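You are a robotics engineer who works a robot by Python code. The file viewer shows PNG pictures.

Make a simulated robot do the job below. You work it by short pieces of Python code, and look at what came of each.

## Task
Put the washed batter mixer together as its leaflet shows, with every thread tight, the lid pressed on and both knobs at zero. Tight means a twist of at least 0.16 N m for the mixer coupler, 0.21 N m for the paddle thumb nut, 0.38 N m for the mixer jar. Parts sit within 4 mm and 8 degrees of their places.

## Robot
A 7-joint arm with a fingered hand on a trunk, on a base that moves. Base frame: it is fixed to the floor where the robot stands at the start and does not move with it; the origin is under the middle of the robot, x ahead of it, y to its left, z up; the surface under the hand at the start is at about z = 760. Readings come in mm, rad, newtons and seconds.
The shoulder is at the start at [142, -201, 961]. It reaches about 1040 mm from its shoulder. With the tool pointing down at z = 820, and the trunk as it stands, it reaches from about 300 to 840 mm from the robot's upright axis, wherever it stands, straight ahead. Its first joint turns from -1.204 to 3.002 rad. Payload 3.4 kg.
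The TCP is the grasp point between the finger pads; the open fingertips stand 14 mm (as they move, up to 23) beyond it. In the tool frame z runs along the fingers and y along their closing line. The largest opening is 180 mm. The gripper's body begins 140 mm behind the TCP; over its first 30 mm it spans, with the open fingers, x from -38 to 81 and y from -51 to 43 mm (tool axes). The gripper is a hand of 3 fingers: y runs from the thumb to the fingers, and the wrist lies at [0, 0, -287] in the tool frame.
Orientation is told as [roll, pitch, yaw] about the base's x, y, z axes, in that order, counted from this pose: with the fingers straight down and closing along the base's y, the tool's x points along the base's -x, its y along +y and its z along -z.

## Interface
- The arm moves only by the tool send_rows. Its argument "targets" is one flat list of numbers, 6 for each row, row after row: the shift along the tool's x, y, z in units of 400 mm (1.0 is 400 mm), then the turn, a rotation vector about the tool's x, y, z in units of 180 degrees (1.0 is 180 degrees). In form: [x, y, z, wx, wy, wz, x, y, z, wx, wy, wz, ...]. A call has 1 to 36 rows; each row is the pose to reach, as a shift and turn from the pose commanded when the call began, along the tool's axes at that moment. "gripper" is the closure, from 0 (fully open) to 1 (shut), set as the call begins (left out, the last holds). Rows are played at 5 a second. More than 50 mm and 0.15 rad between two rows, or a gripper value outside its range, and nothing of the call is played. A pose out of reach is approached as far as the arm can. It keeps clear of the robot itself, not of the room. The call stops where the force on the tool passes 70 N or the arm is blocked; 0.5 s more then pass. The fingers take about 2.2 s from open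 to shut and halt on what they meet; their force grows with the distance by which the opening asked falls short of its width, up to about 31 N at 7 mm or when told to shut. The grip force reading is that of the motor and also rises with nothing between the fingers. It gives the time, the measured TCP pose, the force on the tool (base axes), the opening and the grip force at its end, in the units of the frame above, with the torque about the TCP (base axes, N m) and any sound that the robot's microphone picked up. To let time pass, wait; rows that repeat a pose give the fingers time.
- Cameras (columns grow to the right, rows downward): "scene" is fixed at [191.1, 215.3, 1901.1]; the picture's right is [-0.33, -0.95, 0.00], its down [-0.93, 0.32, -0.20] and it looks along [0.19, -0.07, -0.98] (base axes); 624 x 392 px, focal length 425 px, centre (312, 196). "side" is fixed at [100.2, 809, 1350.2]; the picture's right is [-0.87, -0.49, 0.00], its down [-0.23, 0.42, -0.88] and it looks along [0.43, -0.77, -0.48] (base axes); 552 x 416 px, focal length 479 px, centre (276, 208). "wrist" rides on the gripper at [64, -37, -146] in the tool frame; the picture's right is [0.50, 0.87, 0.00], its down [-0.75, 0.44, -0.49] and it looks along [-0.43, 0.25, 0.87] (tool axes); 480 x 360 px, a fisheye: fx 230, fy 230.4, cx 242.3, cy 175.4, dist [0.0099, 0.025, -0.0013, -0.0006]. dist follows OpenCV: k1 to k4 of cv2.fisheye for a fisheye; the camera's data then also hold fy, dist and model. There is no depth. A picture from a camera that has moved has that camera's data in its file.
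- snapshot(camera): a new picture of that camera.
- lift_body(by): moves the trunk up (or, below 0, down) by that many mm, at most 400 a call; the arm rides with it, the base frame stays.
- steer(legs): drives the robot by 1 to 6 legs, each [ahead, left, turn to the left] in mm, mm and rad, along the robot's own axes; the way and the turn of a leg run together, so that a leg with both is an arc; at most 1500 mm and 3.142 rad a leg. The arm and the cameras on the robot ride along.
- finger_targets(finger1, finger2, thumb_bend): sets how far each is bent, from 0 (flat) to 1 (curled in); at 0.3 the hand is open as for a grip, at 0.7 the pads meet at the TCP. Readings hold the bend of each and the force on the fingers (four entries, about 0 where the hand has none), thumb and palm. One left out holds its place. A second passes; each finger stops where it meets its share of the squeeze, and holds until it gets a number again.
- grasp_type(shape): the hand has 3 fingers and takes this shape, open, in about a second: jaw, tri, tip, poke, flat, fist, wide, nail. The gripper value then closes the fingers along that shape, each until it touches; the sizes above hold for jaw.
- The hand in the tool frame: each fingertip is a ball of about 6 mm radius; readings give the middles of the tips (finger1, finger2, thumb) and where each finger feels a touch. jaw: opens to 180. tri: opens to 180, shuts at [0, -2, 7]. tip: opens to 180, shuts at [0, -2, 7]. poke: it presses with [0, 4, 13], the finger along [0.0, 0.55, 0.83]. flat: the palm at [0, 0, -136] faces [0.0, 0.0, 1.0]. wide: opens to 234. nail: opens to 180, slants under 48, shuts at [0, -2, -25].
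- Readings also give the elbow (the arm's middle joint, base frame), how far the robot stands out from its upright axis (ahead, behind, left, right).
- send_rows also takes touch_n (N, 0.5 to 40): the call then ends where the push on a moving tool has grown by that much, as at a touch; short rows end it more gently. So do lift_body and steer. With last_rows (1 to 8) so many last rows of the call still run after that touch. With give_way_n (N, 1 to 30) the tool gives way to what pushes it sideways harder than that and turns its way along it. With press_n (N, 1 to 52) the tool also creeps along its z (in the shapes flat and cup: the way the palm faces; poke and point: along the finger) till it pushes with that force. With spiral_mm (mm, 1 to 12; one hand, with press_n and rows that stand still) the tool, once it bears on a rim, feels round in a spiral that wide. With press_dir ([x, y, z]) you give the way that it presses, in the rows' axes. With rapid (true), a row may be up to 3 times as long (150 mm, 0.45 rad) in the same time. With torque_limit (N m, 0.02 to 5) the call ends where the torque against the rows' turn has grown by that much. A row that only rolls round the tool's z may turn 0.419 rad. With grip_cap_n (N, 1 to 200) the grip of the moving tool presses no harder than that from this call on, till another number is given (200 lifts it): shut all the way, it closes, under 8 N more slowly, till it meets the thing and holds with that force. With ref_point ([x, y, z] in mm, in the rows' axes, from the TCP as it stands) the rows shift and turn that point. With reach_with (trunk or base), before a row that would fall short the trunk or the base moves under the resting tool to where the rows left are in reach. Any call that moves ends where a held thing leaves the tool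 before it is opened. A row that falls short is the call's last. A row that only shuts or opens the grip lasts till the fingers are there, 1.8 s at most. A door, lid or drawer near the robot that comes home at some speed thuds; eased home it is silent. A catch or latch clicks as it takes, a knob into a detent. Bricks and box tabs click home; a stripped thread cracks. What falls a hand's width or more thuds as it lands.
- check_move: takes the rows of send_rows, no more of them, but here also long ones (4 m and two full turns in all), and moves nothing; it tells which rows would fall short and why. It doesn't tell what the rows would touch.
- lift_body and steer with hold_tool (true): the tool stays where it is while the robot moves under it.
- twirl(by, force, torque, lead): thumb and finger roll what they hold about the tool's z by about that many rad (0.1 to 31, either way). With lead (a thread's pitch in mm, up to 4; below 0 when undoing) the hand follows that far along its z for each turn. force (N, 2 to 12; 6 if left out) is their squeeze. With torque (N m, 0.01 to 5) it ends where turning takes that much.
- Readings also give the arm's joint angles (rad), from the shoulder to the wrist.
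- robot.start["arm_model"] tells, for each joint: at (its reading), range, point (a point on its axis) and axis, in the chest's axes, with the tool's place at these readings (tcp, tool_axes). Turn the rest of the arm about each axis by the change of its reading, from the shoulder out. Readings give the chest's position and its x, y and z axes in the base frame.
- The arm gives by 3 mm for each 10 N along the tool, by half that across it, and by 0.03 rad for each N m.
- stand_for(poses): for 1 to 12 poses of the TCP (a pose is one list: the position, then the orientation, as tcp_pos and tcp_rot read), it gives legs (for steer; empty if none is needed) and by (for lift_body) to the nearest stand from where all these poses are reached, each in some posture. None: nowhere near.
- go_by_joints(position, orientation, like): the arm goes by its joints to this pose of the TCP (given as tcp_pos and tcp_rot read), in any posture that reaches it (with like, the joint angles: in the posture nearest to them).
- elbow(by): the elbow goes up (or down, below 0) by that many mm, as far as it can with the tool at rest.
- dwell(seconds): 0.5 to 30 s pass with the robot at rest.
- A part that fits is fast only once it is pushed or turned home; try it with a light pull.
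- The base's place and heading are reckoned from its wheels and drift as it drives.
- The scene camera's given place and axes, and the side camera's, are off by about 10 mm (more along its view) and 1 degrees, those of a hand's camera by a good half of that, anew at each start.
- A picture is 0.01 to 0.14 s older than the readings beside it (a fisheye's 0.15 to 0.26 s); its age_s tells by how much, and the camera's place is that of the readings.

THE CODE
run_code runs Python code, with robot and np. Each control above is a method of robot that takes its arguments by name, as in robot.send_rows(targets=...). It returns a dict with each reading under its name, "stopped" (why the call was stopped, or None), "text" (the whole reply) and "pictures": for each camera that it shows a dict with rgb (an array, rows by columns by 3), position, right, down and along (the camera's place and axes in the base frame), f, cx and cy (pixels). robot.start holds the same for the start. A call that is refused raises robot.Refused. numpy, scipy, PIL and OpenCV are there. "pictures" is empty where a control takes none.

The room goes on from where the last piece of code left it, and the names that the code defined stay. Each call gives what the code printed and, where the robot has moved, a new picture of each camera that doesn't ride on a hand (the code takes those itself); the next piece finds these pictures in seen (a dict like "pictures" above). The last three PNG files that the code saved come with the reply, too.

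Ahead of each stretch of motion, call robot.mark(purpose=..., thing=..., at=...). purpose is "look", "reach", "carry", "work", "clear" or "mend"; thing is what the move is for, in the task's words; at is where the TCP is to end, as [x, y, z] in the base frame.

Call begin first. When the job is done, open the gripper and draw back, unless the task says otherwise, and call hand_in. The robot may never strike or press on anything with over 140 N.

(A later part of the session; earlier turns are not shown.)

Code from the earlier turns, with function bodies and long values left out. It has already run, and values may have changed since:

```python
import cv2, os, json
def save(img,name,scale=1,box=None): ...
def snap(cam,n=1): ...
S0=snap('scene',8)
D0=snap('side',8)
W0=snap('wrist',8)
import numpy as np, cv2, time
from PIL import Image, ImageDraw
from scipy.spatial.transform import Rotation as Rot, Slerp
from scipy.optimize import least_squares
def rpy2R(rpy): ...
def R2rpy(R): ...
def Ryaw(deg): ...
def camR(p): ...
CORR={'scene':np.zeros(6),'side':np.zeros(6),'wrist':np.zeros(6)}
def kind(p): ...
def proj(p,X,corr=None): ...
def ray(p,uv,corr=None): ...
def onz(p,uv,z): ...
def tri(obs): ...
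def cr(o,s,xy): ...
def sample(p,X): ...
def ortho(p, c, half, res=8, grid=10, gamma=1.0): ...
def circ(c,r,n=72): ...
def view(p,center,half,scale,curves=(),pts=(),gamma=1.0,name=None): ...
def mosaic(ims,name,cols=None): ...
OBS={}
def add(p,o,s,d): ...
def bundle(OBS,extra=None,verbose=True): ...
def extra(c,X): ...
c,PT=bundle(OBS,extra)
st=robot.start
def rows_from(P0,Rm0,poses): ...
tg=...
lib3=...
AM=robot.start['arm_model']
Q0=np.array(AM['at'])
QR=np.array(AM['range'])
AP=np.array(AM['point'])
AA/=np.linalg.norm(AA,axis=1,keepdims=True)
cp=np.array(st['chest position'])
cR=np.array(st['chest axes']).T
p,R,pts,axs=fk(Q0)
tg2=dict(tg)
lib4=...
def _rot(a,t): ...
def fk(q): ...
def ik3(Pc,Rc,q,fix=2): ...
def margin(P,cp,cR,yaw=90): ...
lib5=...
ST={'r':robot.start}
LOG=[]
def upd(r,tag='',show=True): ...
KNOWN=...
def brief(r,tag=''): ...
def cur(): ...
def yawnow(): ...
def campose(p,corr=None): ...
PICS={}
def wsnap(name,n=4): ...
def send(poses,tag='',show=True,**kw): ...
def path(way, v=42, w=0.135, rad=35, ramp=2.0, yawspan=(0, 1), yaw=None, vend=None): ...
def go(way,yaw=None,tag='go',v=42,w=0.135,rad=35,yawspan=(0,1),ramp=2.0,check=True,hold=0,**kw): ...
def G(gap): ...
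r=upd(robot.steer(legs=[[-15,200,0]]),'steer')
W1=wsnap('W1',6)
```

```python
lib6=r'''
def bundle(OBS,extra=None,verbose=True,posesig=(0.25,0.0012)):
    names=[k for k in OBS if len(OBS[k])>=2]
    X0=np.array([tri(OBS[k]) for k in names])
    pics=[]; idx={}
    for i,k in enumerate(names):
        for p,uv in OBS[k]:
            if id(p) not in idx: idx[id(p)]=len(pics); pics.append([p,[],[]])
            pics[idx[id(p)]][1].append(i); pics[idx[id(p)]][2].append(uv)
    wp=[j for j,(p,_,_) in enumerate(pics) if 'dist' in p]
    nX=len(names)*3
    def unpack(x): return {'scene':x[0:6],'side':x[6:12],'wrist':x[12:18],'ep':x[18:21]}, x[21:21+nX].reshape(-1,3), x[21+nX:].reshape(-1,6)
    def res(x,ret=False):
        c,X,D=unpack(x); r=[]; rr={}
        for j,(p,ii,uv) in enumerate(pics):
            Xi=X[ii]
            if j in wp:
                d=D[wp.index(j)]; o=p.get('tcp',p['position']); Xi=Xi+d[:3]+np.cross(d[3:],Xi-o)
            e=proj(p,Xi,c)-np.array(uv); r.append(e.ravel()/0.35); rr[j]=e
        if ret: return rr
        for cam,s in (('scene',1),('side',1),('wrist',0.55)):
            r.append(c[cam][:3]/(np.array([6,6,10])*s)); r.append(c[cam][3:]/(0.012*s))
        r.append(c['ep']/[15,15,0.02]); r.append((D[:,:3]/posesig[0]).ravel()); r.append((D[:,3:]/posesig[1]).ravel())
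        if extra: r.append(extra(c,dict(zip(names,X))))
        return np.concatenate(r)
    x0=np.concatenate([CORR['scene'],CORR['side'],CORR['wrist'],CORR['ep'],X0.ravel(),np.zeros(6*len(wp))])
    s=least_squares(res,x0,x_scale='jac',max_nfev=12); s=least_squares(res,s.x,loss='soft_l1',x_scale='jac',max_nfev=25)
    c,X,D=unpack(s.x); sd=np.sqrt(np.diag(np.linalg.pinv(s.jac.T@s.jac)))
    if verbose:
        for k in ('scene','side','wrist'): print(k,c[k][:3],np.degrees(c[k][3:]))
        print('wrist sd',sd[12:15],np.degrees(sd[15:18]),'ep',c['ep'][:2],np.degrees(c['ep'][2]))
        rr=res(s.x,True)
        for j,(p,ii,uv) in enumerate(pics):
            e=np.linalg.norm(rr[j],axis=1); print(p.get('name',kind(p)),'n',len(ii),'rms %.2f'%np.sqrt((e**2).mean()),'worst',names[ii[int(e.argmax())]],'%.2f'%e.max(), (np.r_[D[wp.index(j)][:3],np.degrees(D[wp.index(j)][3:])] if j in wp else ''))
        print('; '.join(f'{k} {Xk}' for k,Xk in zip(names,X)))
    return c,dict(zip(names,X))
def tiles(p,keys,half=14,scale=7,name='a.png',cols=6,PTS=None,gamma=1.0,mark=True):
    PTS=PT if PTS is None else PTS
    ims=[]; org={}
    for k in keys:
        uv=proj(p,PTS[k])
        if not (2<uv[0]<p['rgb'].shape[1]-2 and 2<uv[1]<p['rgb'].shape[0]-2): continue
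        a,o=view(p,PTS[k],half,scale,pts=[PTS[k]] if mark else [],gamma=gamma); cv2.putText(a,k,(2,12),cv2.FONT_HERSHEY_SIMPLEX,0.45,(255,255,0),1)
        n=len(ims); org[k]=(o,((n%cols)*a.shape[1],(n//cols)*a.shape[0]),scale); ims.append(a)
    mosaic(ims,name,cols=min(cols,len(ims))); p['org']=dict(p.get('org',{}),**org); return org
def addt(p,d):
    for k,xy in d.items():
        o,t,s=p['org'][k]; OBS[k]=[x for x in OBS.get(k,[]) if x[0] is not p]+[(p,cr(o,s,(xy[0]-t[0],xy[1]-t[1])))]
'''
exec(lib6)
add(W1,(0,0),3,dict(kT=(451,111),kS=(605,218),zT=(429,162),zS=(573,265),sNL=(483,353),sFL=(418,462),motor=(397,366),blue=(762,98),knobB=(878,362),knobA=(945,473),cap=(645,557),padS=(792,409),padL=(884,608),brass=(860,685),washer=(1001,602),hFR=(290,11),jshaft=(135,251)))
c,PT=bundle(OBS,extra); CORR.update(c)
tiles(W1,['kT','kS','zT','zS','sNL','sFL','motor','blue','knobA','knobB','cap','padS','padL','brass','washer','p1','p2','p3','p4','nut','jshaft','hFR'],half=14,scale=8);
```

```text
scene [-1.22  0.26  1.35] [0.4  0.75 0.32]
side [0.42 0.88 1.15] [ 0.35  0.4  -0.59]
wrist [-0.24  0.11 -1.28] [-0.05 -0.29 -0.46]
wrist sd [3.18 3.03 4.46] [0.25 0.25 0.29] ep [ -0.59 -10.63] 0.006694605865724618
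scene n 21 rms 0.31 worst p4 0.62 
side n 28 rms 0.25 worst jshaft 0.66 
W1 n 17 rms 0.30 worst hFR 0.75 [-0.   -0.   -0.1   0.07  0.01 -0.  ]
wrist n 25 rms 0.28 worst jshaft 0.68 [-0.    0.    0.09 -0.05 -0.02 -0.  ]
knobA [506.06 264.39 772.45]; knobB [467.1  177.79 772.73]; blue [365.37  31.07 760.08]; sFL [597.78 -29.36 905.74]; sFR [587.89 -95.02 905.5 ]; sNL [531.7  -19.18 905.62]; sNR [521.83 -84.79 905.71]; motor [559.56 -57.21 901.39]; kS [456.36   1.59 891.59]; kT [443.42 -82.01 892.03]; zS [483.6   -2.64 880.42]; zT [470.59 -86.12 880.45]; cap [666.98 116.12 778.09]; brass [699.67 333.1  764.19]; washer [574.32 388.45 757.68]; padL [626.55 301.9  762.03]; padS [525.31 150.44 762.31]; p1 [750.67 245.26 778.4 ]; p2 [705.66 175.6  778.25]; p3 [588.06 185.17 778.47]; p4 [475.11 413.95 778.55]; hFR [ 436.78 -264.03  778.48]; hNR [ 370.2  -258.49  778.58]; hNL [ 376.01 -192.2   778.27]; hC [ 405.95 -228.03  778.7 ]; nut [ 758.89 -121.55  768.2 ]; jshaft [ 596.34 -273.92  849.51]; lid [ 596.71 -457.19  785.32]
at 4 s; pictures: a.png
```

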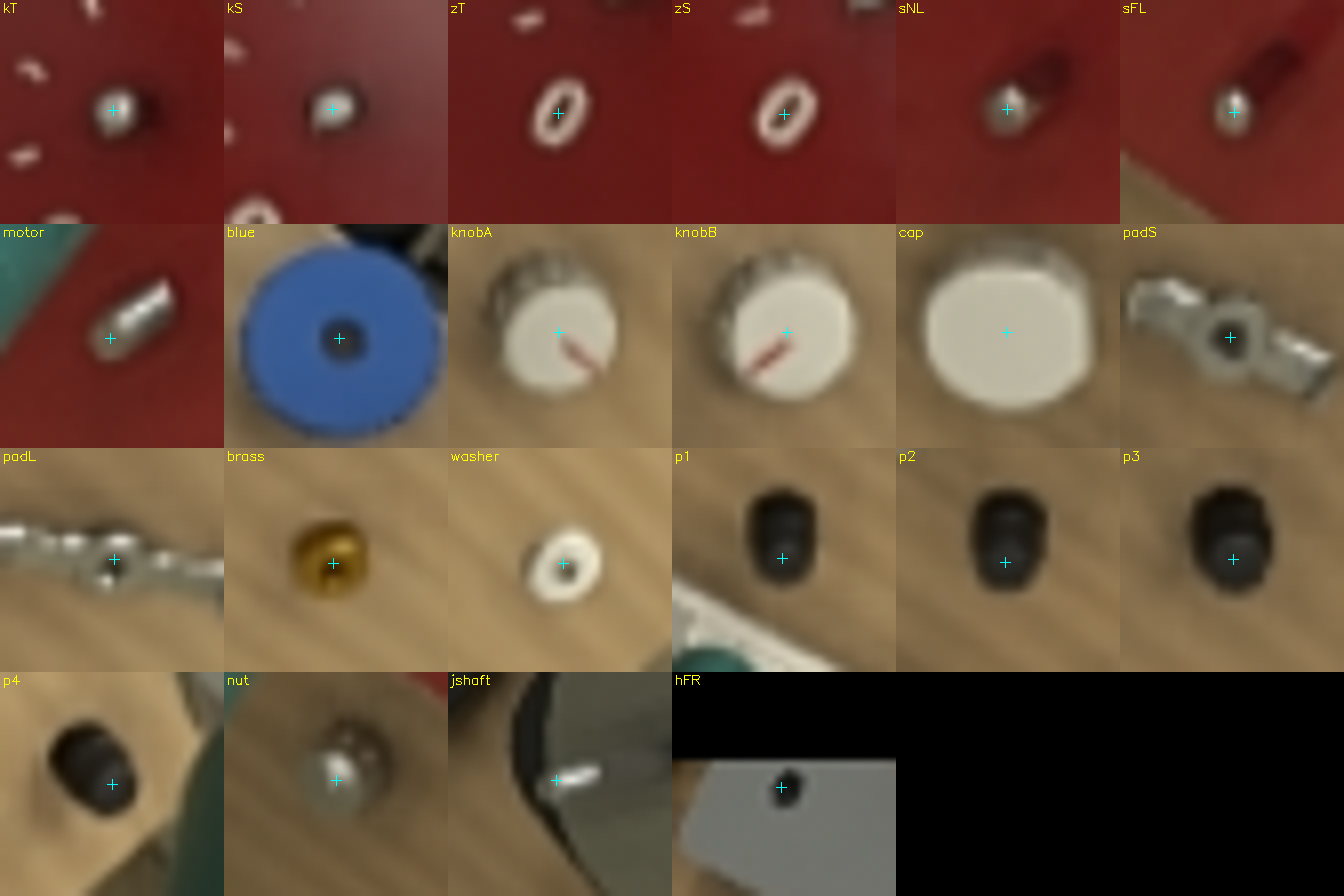

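```python
robot.mark(purpose='reach',thing='knob',at=[506,264,778])
r=go([(506,264,852)],yaw=120,gripper=G(56),tag='over knobA')
W2=wsnap('W2',4)
view(W2,(240,180),(240,180),3,pts=list(PT.values()),name='a.png');
```

```text
[over knobA] t=8.5 P=[506.1 268.2 849.3] rpy=[  0.34   0.11 119.98] F=[ 0.2 -0.1  0. ] T=[0.0, 0.01, 0.01] gap=54.0 ff=0.0 stop=None
     tips [[29.4, 16.7, 7.7], [-30.1, 16.7, 8.0], [0.6, -33.6, 8.2]] ffs [0.1, 0.0, 0.0, 0.0, 0.1, 0.0] q [ 2.    0.28 -1.62  1.61 -1.39  1.57  0.79]
     >> joints allow a turn about the tool's z of: [2.269, -3.665]
a.png origin (0, 0) scale 3
at 9 s; pictures: scene, side, a.png
```

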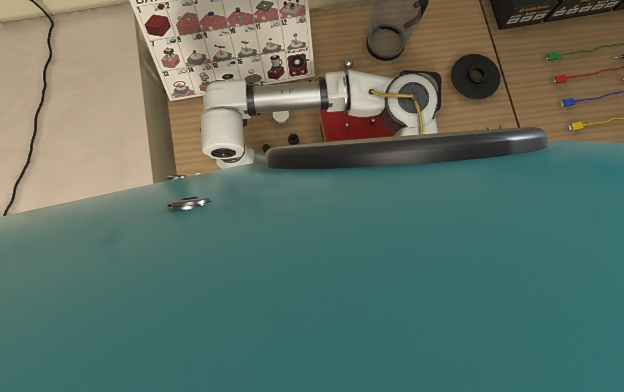

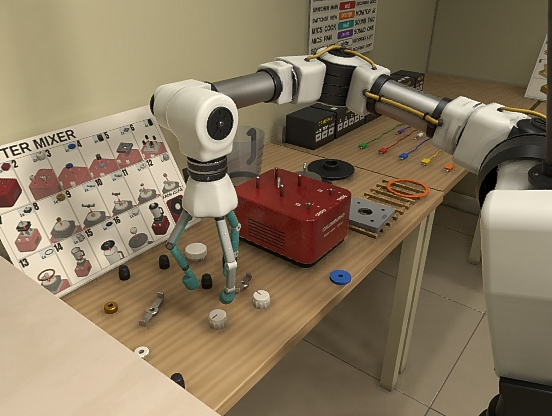

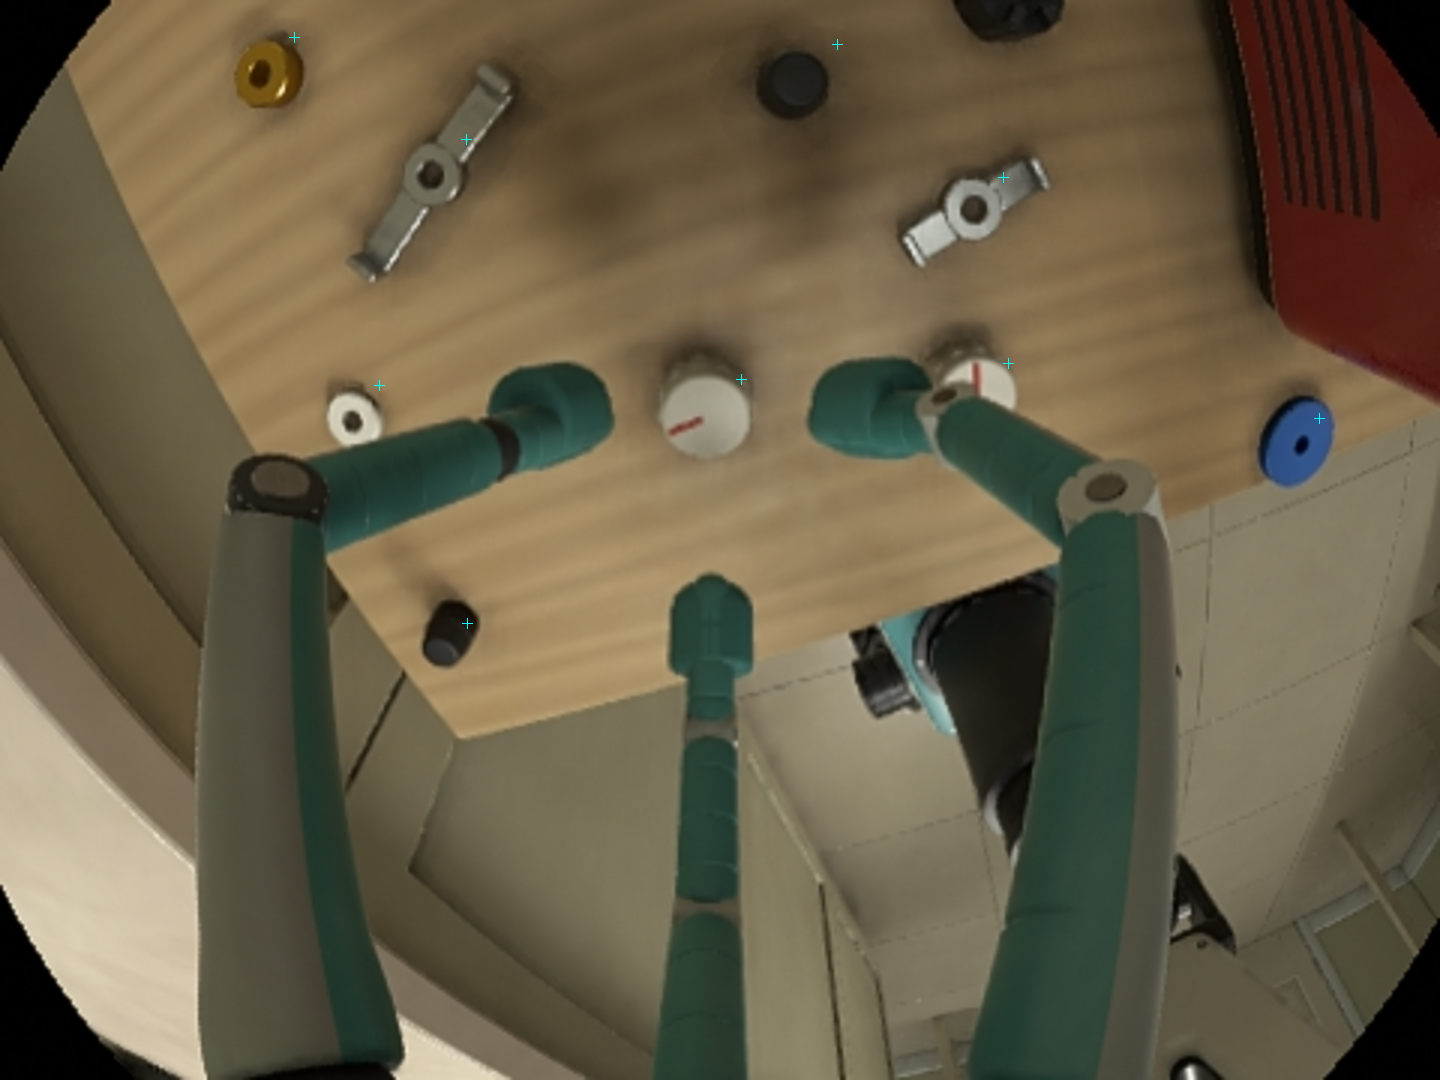

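```python
print(ST['r']['text'])
add(W2,(0,0),3,dict(brass=(260,72),padL=(430,174),padS=(973,208),p3=(795,80),washer=(353,422),knobA=(706,415),p4=(441,648),blue=(1301,444)))
c,PT=bundle(OBS,extra); CORR.update(c)
tiles(W2,['blue','knobA','knobB','padS','padL','brass','washer','p3','p4'],half=22,scale=7,cols=4);
```

```text
t: 8.5
tcp_pos: [506.1, 268.2, 849.3]
tcp_rot: [0.006, 0.002, 2.094]
force: [0.2, -0.1, 0.0]
wrist_torque: [0.0, 0.01, 0.01]
finger_gap: 54.0
finger_force: 0.0
shape: jaw
bend: [0.58, 0.58, 0.58]
finger forces: [0.1, 0.0, 0.0, 0.0, 0.1, 0.0]
fingertips: [[29.4, 16.7, 7.7], [-30.1, 16.7, 8.0], [0.6, -33.6, 8.2]]
joint angles: [1.995, 0.283, -1.623, 1.606, -1.388, 1.574, 0.794]
elbow: [444.0, -79.0, 1134.9]
joints allow a turn about the tool's z of: [2.269, -3.665]
trunk travel left (down, up): [-173.0, 370.0]
robot x, y, heading: [-13.6, 192.7, 0.004]
stands out: [629.0, 270.0, 266.0, 345.0]
chest position: [59.6, 195.1, 1070.4]
chest axes: [[0.9723, 0.0, -0.2337], [0.0006, 1.0, 0.0023], [0.2337, -0.0024, 0.9723]]
scene [-1.68  1.64 13.12] [0.24 0.67 0.41]
side [ 2.99 -2.63 10.24] [ 0.29  0.48 -0.54]
wrist [10.53  0.06 -2.18] [-0.09 -0.2  -0.36]
wrist sd [1.28 2.22 3.91] [0.17 0.23 0.29] ep [-1.14 -6.41] -0.05366759099866385
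scene n 21 rms 0.34 worst p4 0.87 
side n 28 rms 0.24 worst jshaft 0.71 
W1 n 17 rms 0.36 worst hFR 0.89 [ 0.   -0.01 -0.19  0.06  0.02  0.02]
W2 n 8 rms 0.20 worst washer 0.34 [-0.    0.01  0.05 -0.01  0.   -0.02]
wrist n 25 rms 0.33 worst jshaft 0.75 [-0.   -0.    0.1  -0.04 -0.02 -0.  ]
knobA [498.47 269.56 782.4 ]; knobB [460.19 185.05 782.64]; blue [360.15  41.56 770.32]; sFL [587.86 -18.39 912.51]; sFR [578.04 -82.72 912.26]; sNL [523.17  -8.31 912.43]; sNR [513.38 -72.57 912.48]; motor [550.38 -45.6  908.24]; kS [449.42  12.19 898.8 ]; kT [436.6  -69.66 899.08]; zS [476.09   8.03 887.8 ]; zT [463.17 -73.7  887.75]; cap [655.79 124.26 787.78]; brass [688.56 336.71 774.54]; washer [564.7  391.6  768.96]; padL [617.16 306.16 772.1 ]; padS [516.97 158.05 772.63]; p1 [738.07 250.59 788.28]; p2 [693.82 182.46 788.07]; p3 [578.17 193.13 788.37]; p4 [469.4  416.37 788.29]; hFR [ 429.68 -247.64  787.74]; hNR [ 364.41 -242.13  787.86]; hNL [ 370.23 -177.24  787.58]; hC [ 399.48 -212.38  788.  ]; nut [ 745.22 -108.77  777.83]; jshaft [ 586.16 -257.87  856.71]; lid [ 585.52 -436.66  794.53]
at 9 s; pictures: a.png
```

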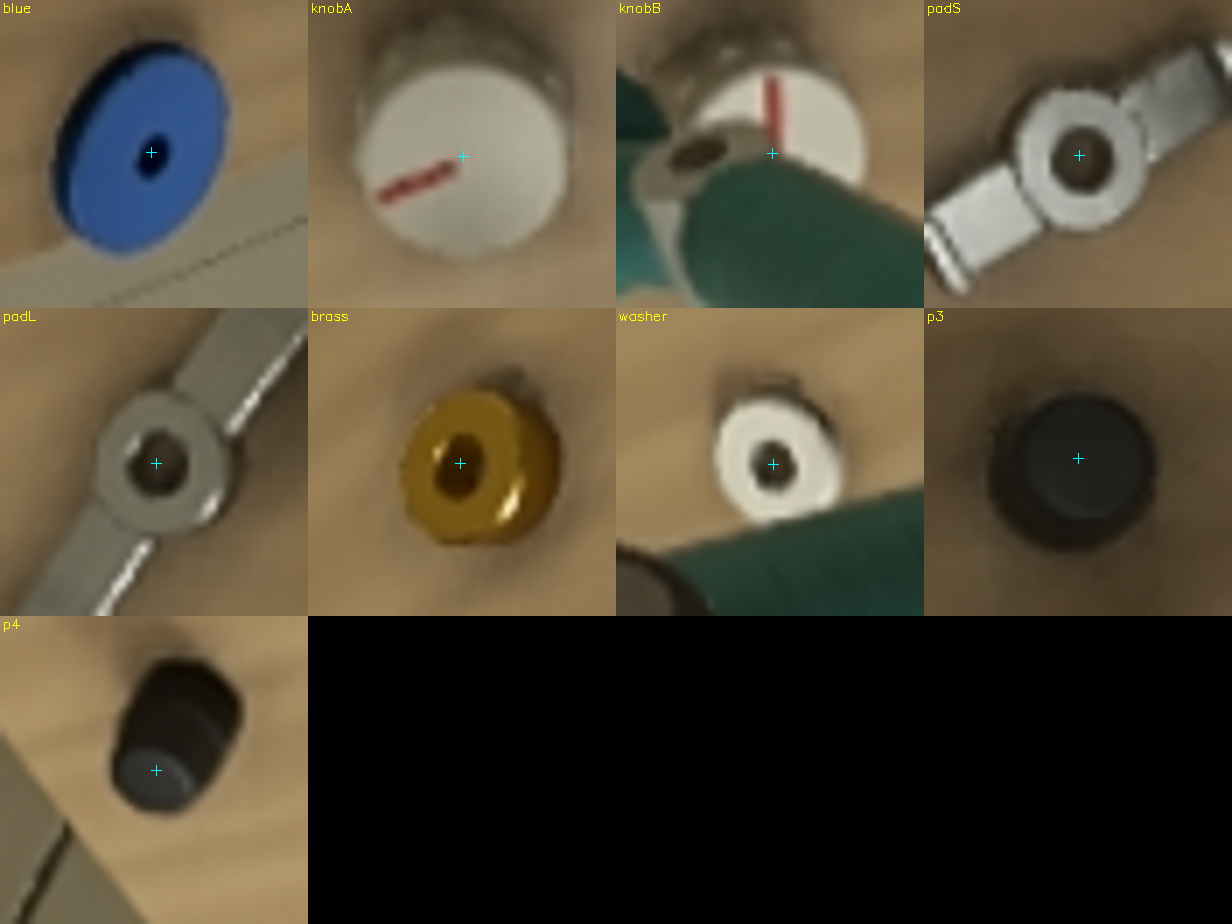

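```python
W2b=wsnap('W2b',2); print(W2b['age_s'], np.abs(W2b['rgb'].astype(float)-W2['rgb']).mean(), cv2.phaseCorrelate(W2['rgb'][:130].astype(np.float32).mean(2),W2b['rgb'][:130].astype(np.float32).mean(2)))
D2=snap('side',4)
P,R=cur(); tips=W2['tips']@R.T+P
def fingercurves(P,R,tips_t):
    out=[]
    for t in tips_t:
        d=np.array([t[0],t[1],0]); d/=np.linalg.norm(d); c=t+d*6
        for dz in (-21,0):
            out.append(circ((c[0],c[1],t[2]+dz),12,24)@R.T+P)
    return out
a,_=view(D2,P,(45,45),8,pts=list(tips)+[P,P+[0,0,140],P+[0,0,60]])
P0_,R0_=np.array(st['tcp_pos']),rpy2R(st['tcp_rot']); 
e=CORR['ep']; t0=np.array(st['fingertips'])@R0_.T+P0_+[e[0],e[1],0]
b,_=view(D0,P0_,(55,45),8,pts=list(t0))
mosaic([a,b],'a.png')
view(W2,(237,170),(90,70),6,pts=list(tips)+[P],name='b.png');
print(W2['position'],W2['right'],W2['along'], (W2['position']-P)@R, camR(W2).T@R)
```

```text
0.241 3.4054166666666665 ((-0.0005320282605225657, 0.5082362860930374), 0.9910415256464923)
b.png origin (147, 100) scale 6
[569.3 232.9 997. ] [-0.5  -0.87  0.01] [-0.43  0.24 -0.87] [  62.45  -36.22 -147.8 ] [[ 0.5   0.87 -0.  ]
 [-0.75  0.43 -0.49]
 [-0.43  0.25  0.87]]
at 9 s; pictures: a.png, b.png
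```

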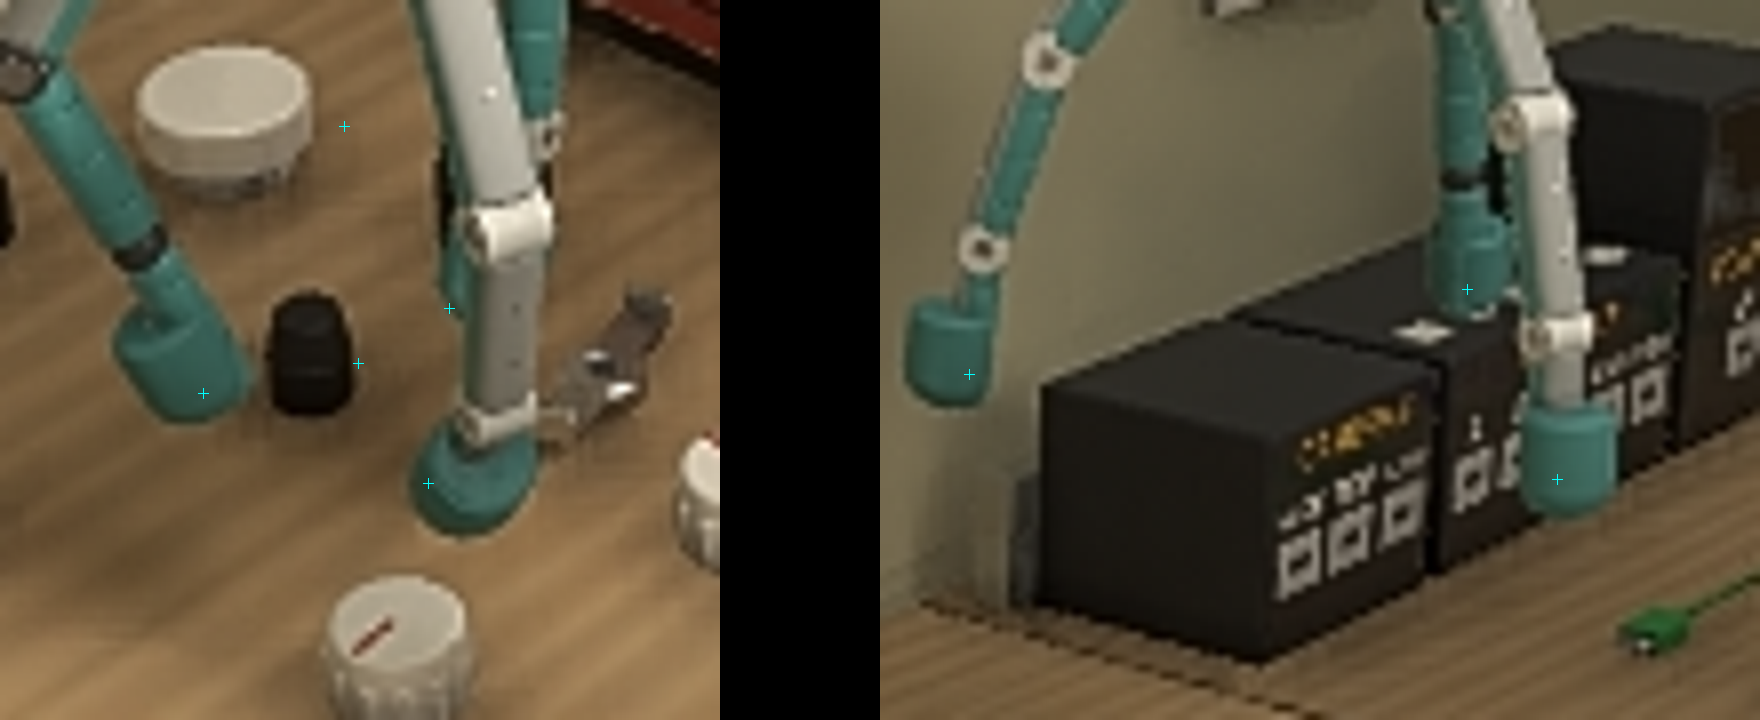

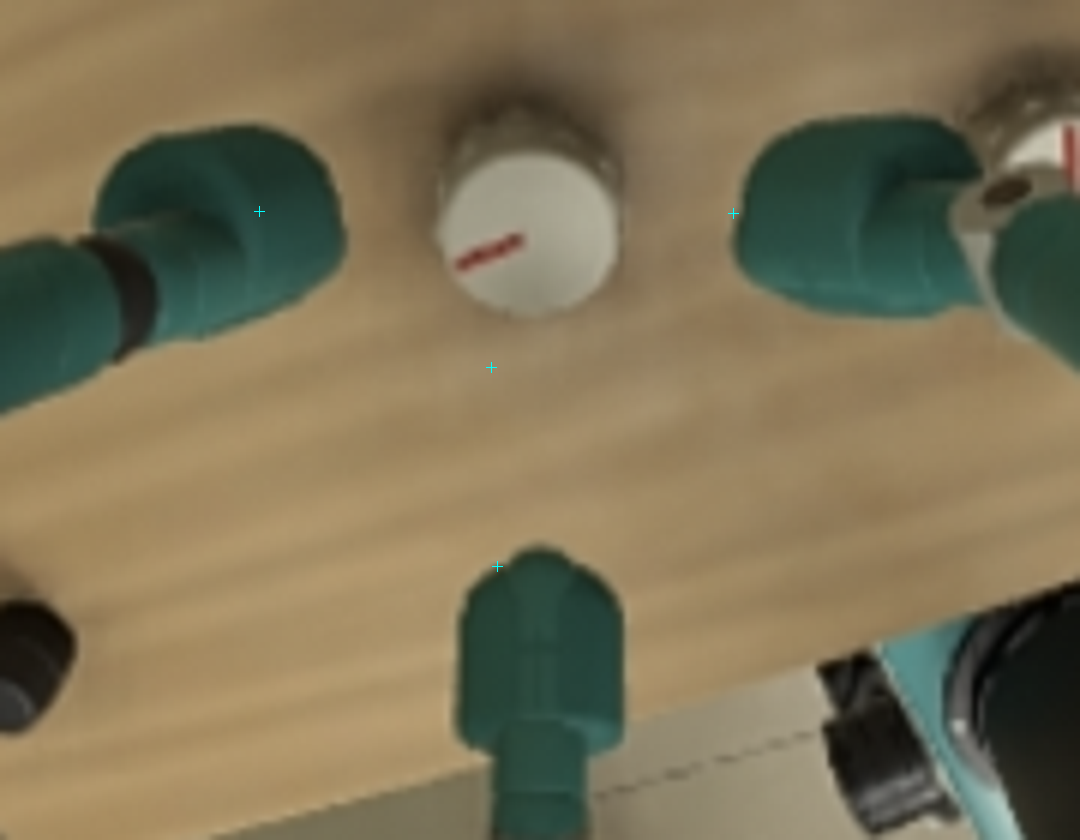

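```python
for nm,p,P,R in (('W0',W0,np.array(st['tcp_pos']),rpy2R(st['tcp_rot'])),('W1',W1,W1['tcp'],W1['Rt']),('W2',W2,W2['tcp'],W2['Rt']),('W2b',W2b,W2['tcp'],W2['Rt'])):
    print(nm,p['position'],(p['position']-P)@R); print(np.array2string(camR(p).T@R,precision=4))
r=robot.snapshot(camera='wrist'); print({k:v for k,v in r.items() if k!='pictures'})
print(os.listdir('.'))
r=robot.check_move(targets=[0,0,0,0,0,0]); print({k:v for k,v in r.items() if k!='pictures'})
view(W1,(240,180),(240,180),3,name='a.png');
```

```text
W0 [ 427.9 -153.7 1192.5] [  63.22  -35.33 -145.47]
[[ 0.5008  0.8656  0.0015]
 [-0.7539  0.4371 -0.4905]
 [-0.4253  0.2445  0.8714]]
W1 [ 412.8   37.4 1190.7] [  65.25  -36.5  -143.89]
[[ 0.4996  0.8662  0.0003]
 [-0.7543  0.4352 -0.4916]
 [-0.426   0.2454  0.8708]]
W2 [569.3 232.9 997. ] [  62.45  -36.22 -147.8 ]
[[ 0.4995  0.8663 -0.    ]
 [-0.7541  0.4348 -0.4922]
 [-0.4264  0.2459  0.8705]]
W2b [569.3 232.9 997. ] [  62.45  -36.22 -147.8 ]
[[ 0.4995  0.8663 -0.    ]
 [-0.7541  0.4348 -0.4922]
 [-0.4264  0.2459  0.8705]]
{'stopped': None, 'text': 'taken', 'taken': ''}
['now.json', '.link', '.new', 'a.png', '.mark', 'c.png', '.shown', 'lib.py', 'printed.txt', 'pics', 'b.png']
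{'stopped': None, 'text': 'every row is in reach\nfingertips at the last pose, as now bent (base frame): [[505.0, 233.0, 844.0], [475.0, 285.0, 843.0], [534.0, 285.0, 843.0]]', 'every row is in reach': '', 'fingertips at the last pose, as now bent (base frame)': [[505.0, 233.0, 844.0], [475.0, 285.0, 843.0], [534.0, 285.0, 843.0]]}
a.png origin (0, 0) scale 3
at 9 s; pictures: scene, side, a.png
```

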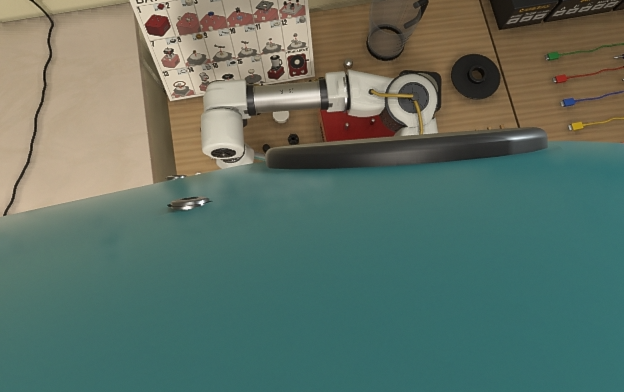

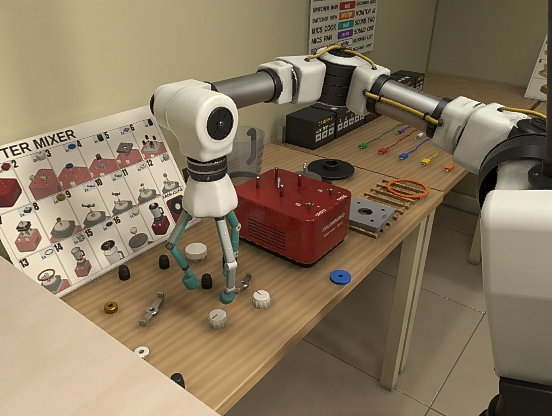

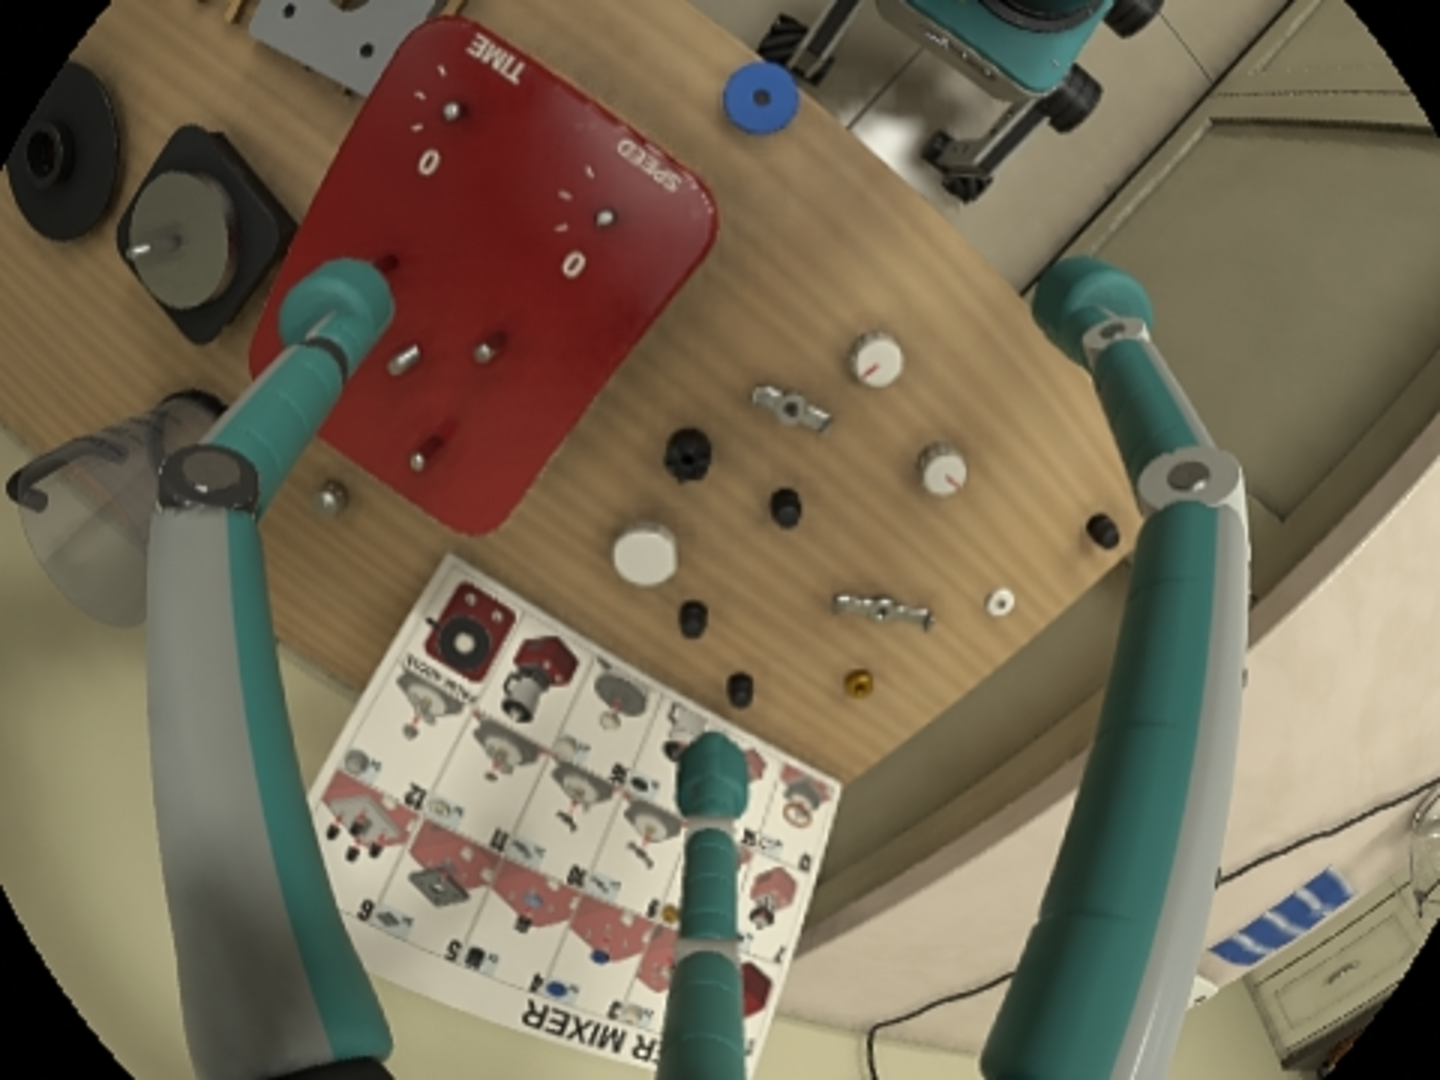

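```python
fs=sorted(os.listdir('pics')); print(len(fs),fs)
```

```text
110 ['000_scene.json', '000_scene.png', '000_side.json', '000_side.png', '000_wrist.json', '000_wrist.png', '001_scene.json', '001_scene.png', '001_side.json', '001_side.png', '002_wrist.json', '002_wrist.png', '003_scene.json', '003_scene.png', '004_scene.json', '004_scene.png', '005_scene.json', '005_scene.png', '006_scene.json', '006_scene.png', '007_scene.json', '007_scene.png', '008_scene.json', '008_scene.png', '009_scene.json', '009_scene.png', '010_scene.json', '010_scene.png', '011_side.json', '011_side.png', '012_side.json', '012_side.png', '013_side.json', '013_side.png', '014_side.json', '014_side.png', '015_side.json', '015_side.png', '016_side.json', '016_side.png', '017_side.json', '017_side.png', '018_side.json', '018_side.png', '019_wrist.json', '019_wrist.png', '020_wrist.json', '020_wrist.png', '021_wrist.json', '021_wrist.png', '022_wrist.json', '022_wrist.png', '023_wrist.json', '023_wrist.png', '024_wrist.json', '024_wrist.png', '025_wrist.json', '025_wrist.png', '026_wrist.json', '026_wrist.png', '057_scene.json', '057_scene.png', '057_side.json', '057_side.png', '060_wrist.json', '060_wrist.png', '061_wrist.json', '061_wrist.png', '062_wrist.json', '062_wrist.png', '063_wrist.json', '063_wrist.png', '064_wrist.json', '064_wrist.png', '065_wrist.json', '065_wrist.png', '066_scene.json', '066_scene.png', '066_side.json', '066_side.png', '069_wrist.json', '069_wrist.png', '070_wrist.json', '070_wrist.png', '071_wrist.json', '071_wrist.png', '072_wrist.json', '072_wrist.png', '073_scene.json', '073_scene.png', '073_side.json', '073_side.png', '074_wrist.json', '074_wrist.png', '075_wrist.json', '075_wrist.png', '076_side.json', '076_side.png', '077_side.json', '077_side.png', '078_side.json',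 '078_side.png', '079_side.json', '079_side.png', '080_wrist.json', '080_wrist.png', '082_scene.json', '082_scene.png', '082_side.json', '082_side.png']
at 9 s; pictures: none, as the robot has not moved
```

```python
for n in ('060','061','062','063','064','065','069','072'):
    j=json.load(open(f'pics/{n}_wrist.json')); im=np.array(Image.open(f'pics/{n}_wrist.png').convert('RGB')).astype(np.float32).mean(2)
    ref=(W1 if n<'066' else W2)['rgb'].astype(np.float32).mean(2)
    print(n,j.get('position'),cv2.phaseCorrelate(ref[20:148,140:340],im[20:148,140:340])[0])
D1=dict(D0); D1['rgb']=np.array(Image.open('pics/066_side.png').convert('RGB'))
MT=np.array([[0.5,0.866,0],[-0.7541,0.4352,-0.4919],[-0.4261,0.2457,0.8707]]).T; U,_,Vt=np.linalg.svd(MT); MT=U@Vt
CT=np.array([64.,-37,-146])
def tcp_from(p):
    R=camR(p)@MT.T; return np.array(p['position'])-R@CT,R
Csave={k:v.copy() for k,v in CORR.items()}
CORR['side']=np.r_[-0.56,0.03,0.86,np.radians([0.29,0.43,-0.42])]; CORR['ep']=np.zeros(3)
ims=[]
for Dp,Wp,tp in ((D0,W0,np.array(st['fingertips'])),(D1,W1,W1['tips']),(D2,W2,W2['tips'])):
    P,R=tcp_from(Wp); print(P,np.degrees(R2rpy(R)))
    a,o=view(Dp,P+[0,0,90],(65,85),5,pts=list(tp@R.T+P)+[P+R@np.array([0,0,-z]) for z in (140,187,230,287)]+[Wp['position']]); ims.append(a); print(o)
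mosaic(ims,'a.png'); CORR.update(Csave)
```

```text
060 [412.8, 37.4, 1190.7] (0.014525872915214677, 0.006580055468369039)
061 [412.8, 37.4, 1190.7] (5.2807791448117314e-05, 0.001007640660134257)
062 [412.8, 37.4, 1190.7] (-0.007060479229977545, -0.008656496054769036)
063 [412.8, 37.4, 1190.7] (-0.0009370762489453455, 0.002744536090034444)
064 [412.8, 37.4, 1190.7] (0.0034207353790378647, -0.0010964931950496748)
065 [412.8, 37.4, 1190.7] (0.0031002561825630437, 0.004633639592931615)
069 [569.3, 232.9, 997.0] (-0.007662273525255614, -0.009432768985931261)
072 [569.3, 232.9, 997.0] (0.010962275462176763, 0.0032729721007527246)
[ 491.96 -116.55 1046.56] [ 0.06 -0.02  0.  ]
(261, -17)
[ 476.53   75.14 1044.77] [ 0.32  0.12 -0.08]
(224, 6)
[504.62 269.2  851.12] [  0.36   0.1  119.95]
(152, 148)
at 9 s; pictures: a.png
```

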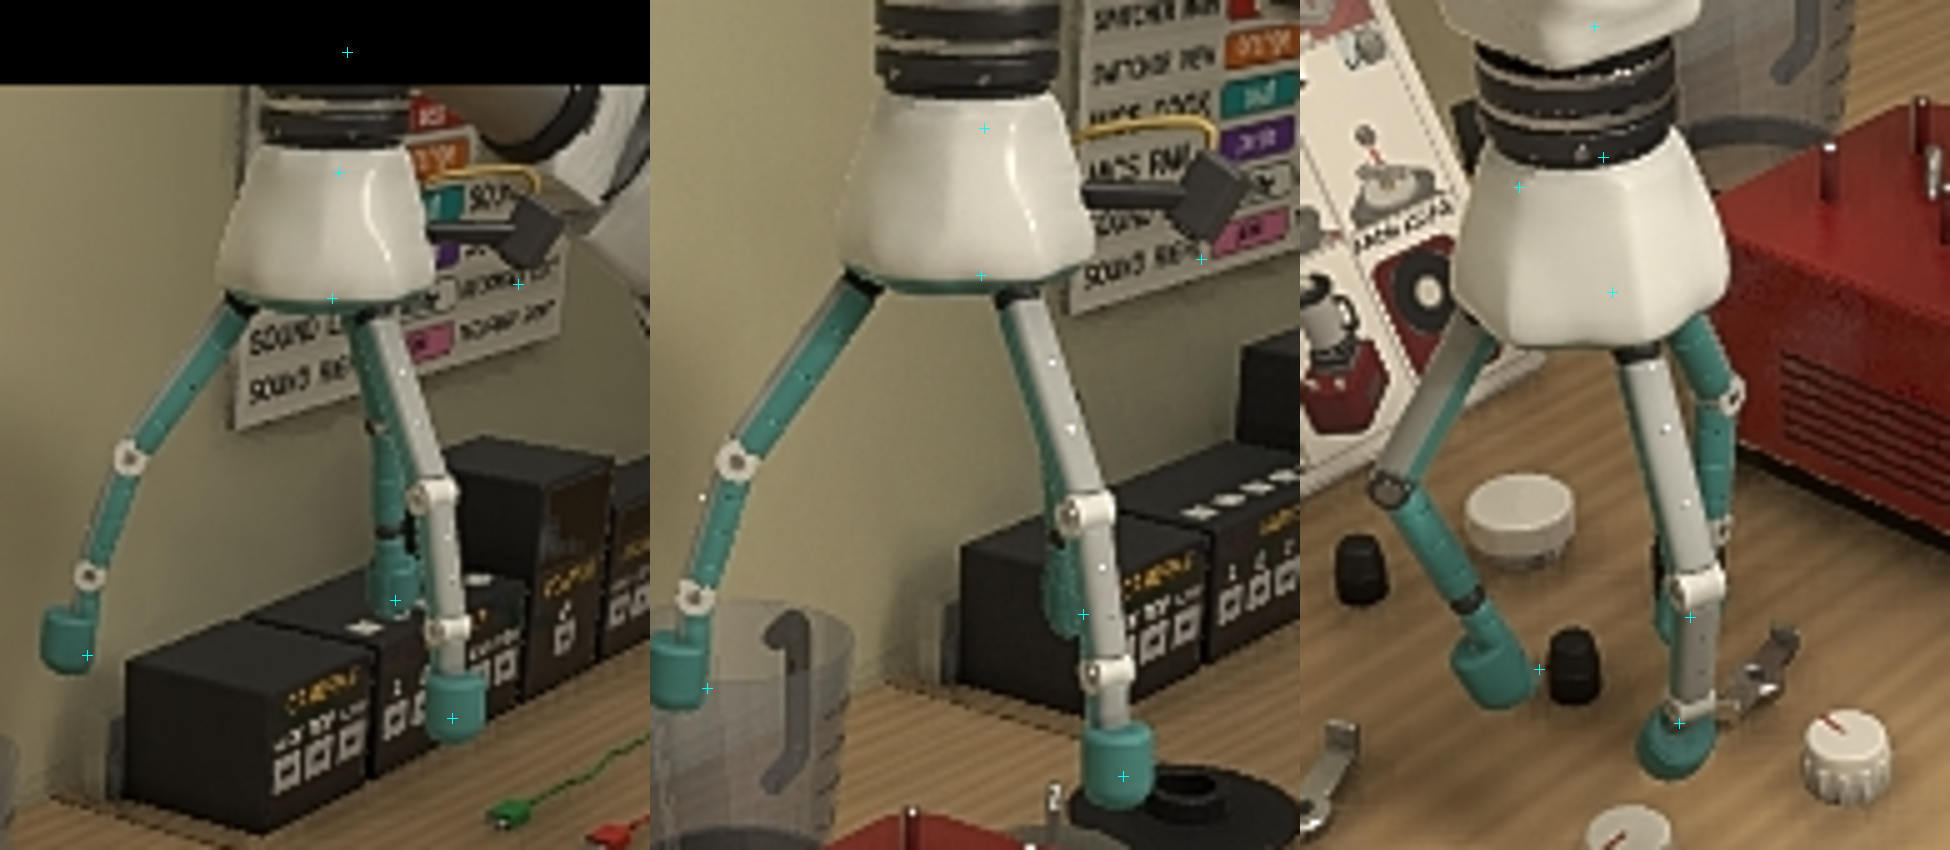

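```python
for p in (W0,W1,W2): p['tcp'],p['Rt']=tcp_from(p)
W0['name']='W0'
ims=[];
for p,uv in ((W1,(208/3,472/3)),(W1,(1188/3,476/3)),(W1,(1115/3,331/3)),(W2,(279/3,481/3)),(W2,(1105/3,487/3)),(W2,(944/3,396/3))):
    a,o=view(p,uv,22,8); ims.append(a); print(o)
mosaic(ims,'a.png',3)
UF={'f1':np.array([0.866,0.5,0]),'f2':np.array([-0.866,0.5,0]),'th':np.array([0,-1.,0])}
HO=[] # (picture, pose picture, finger, joint, opening, uv)
for f,j,xy in (('f2',0,(130,459)),('f2',1,(89,576)),('f1',0,(420,494)),('f1',1,(433,631))): HO.append((D0,W0,f,j,0,cr((261,-17),5,xy)))
for f,j,xy in (('f2',0,(737,463)),('f2',1,(694,597)),('f1',0,(1072,515)),('f1',1,(1093,674))): HO.append((D1,W1,f,j,0,cr((224,6),5,(xy[0]-650,xy[1]))))
for f,j,xy in (('th',0,(1389,488)),('f2',0,(1680,591)),('f2',1,(1675,713)),('f1',0,(1734,394)),('f1',1,(1723,528))): HO.append((D2,W2,f,j,1,cr((152,148),5,(xy[0]-1300,xy[1]))))
```

```text
(47, 135)
(374, 137)
(350, 88)
(71, 138)
(346, 140)
(293, 110)
at 9 s; pictures: a.png
```

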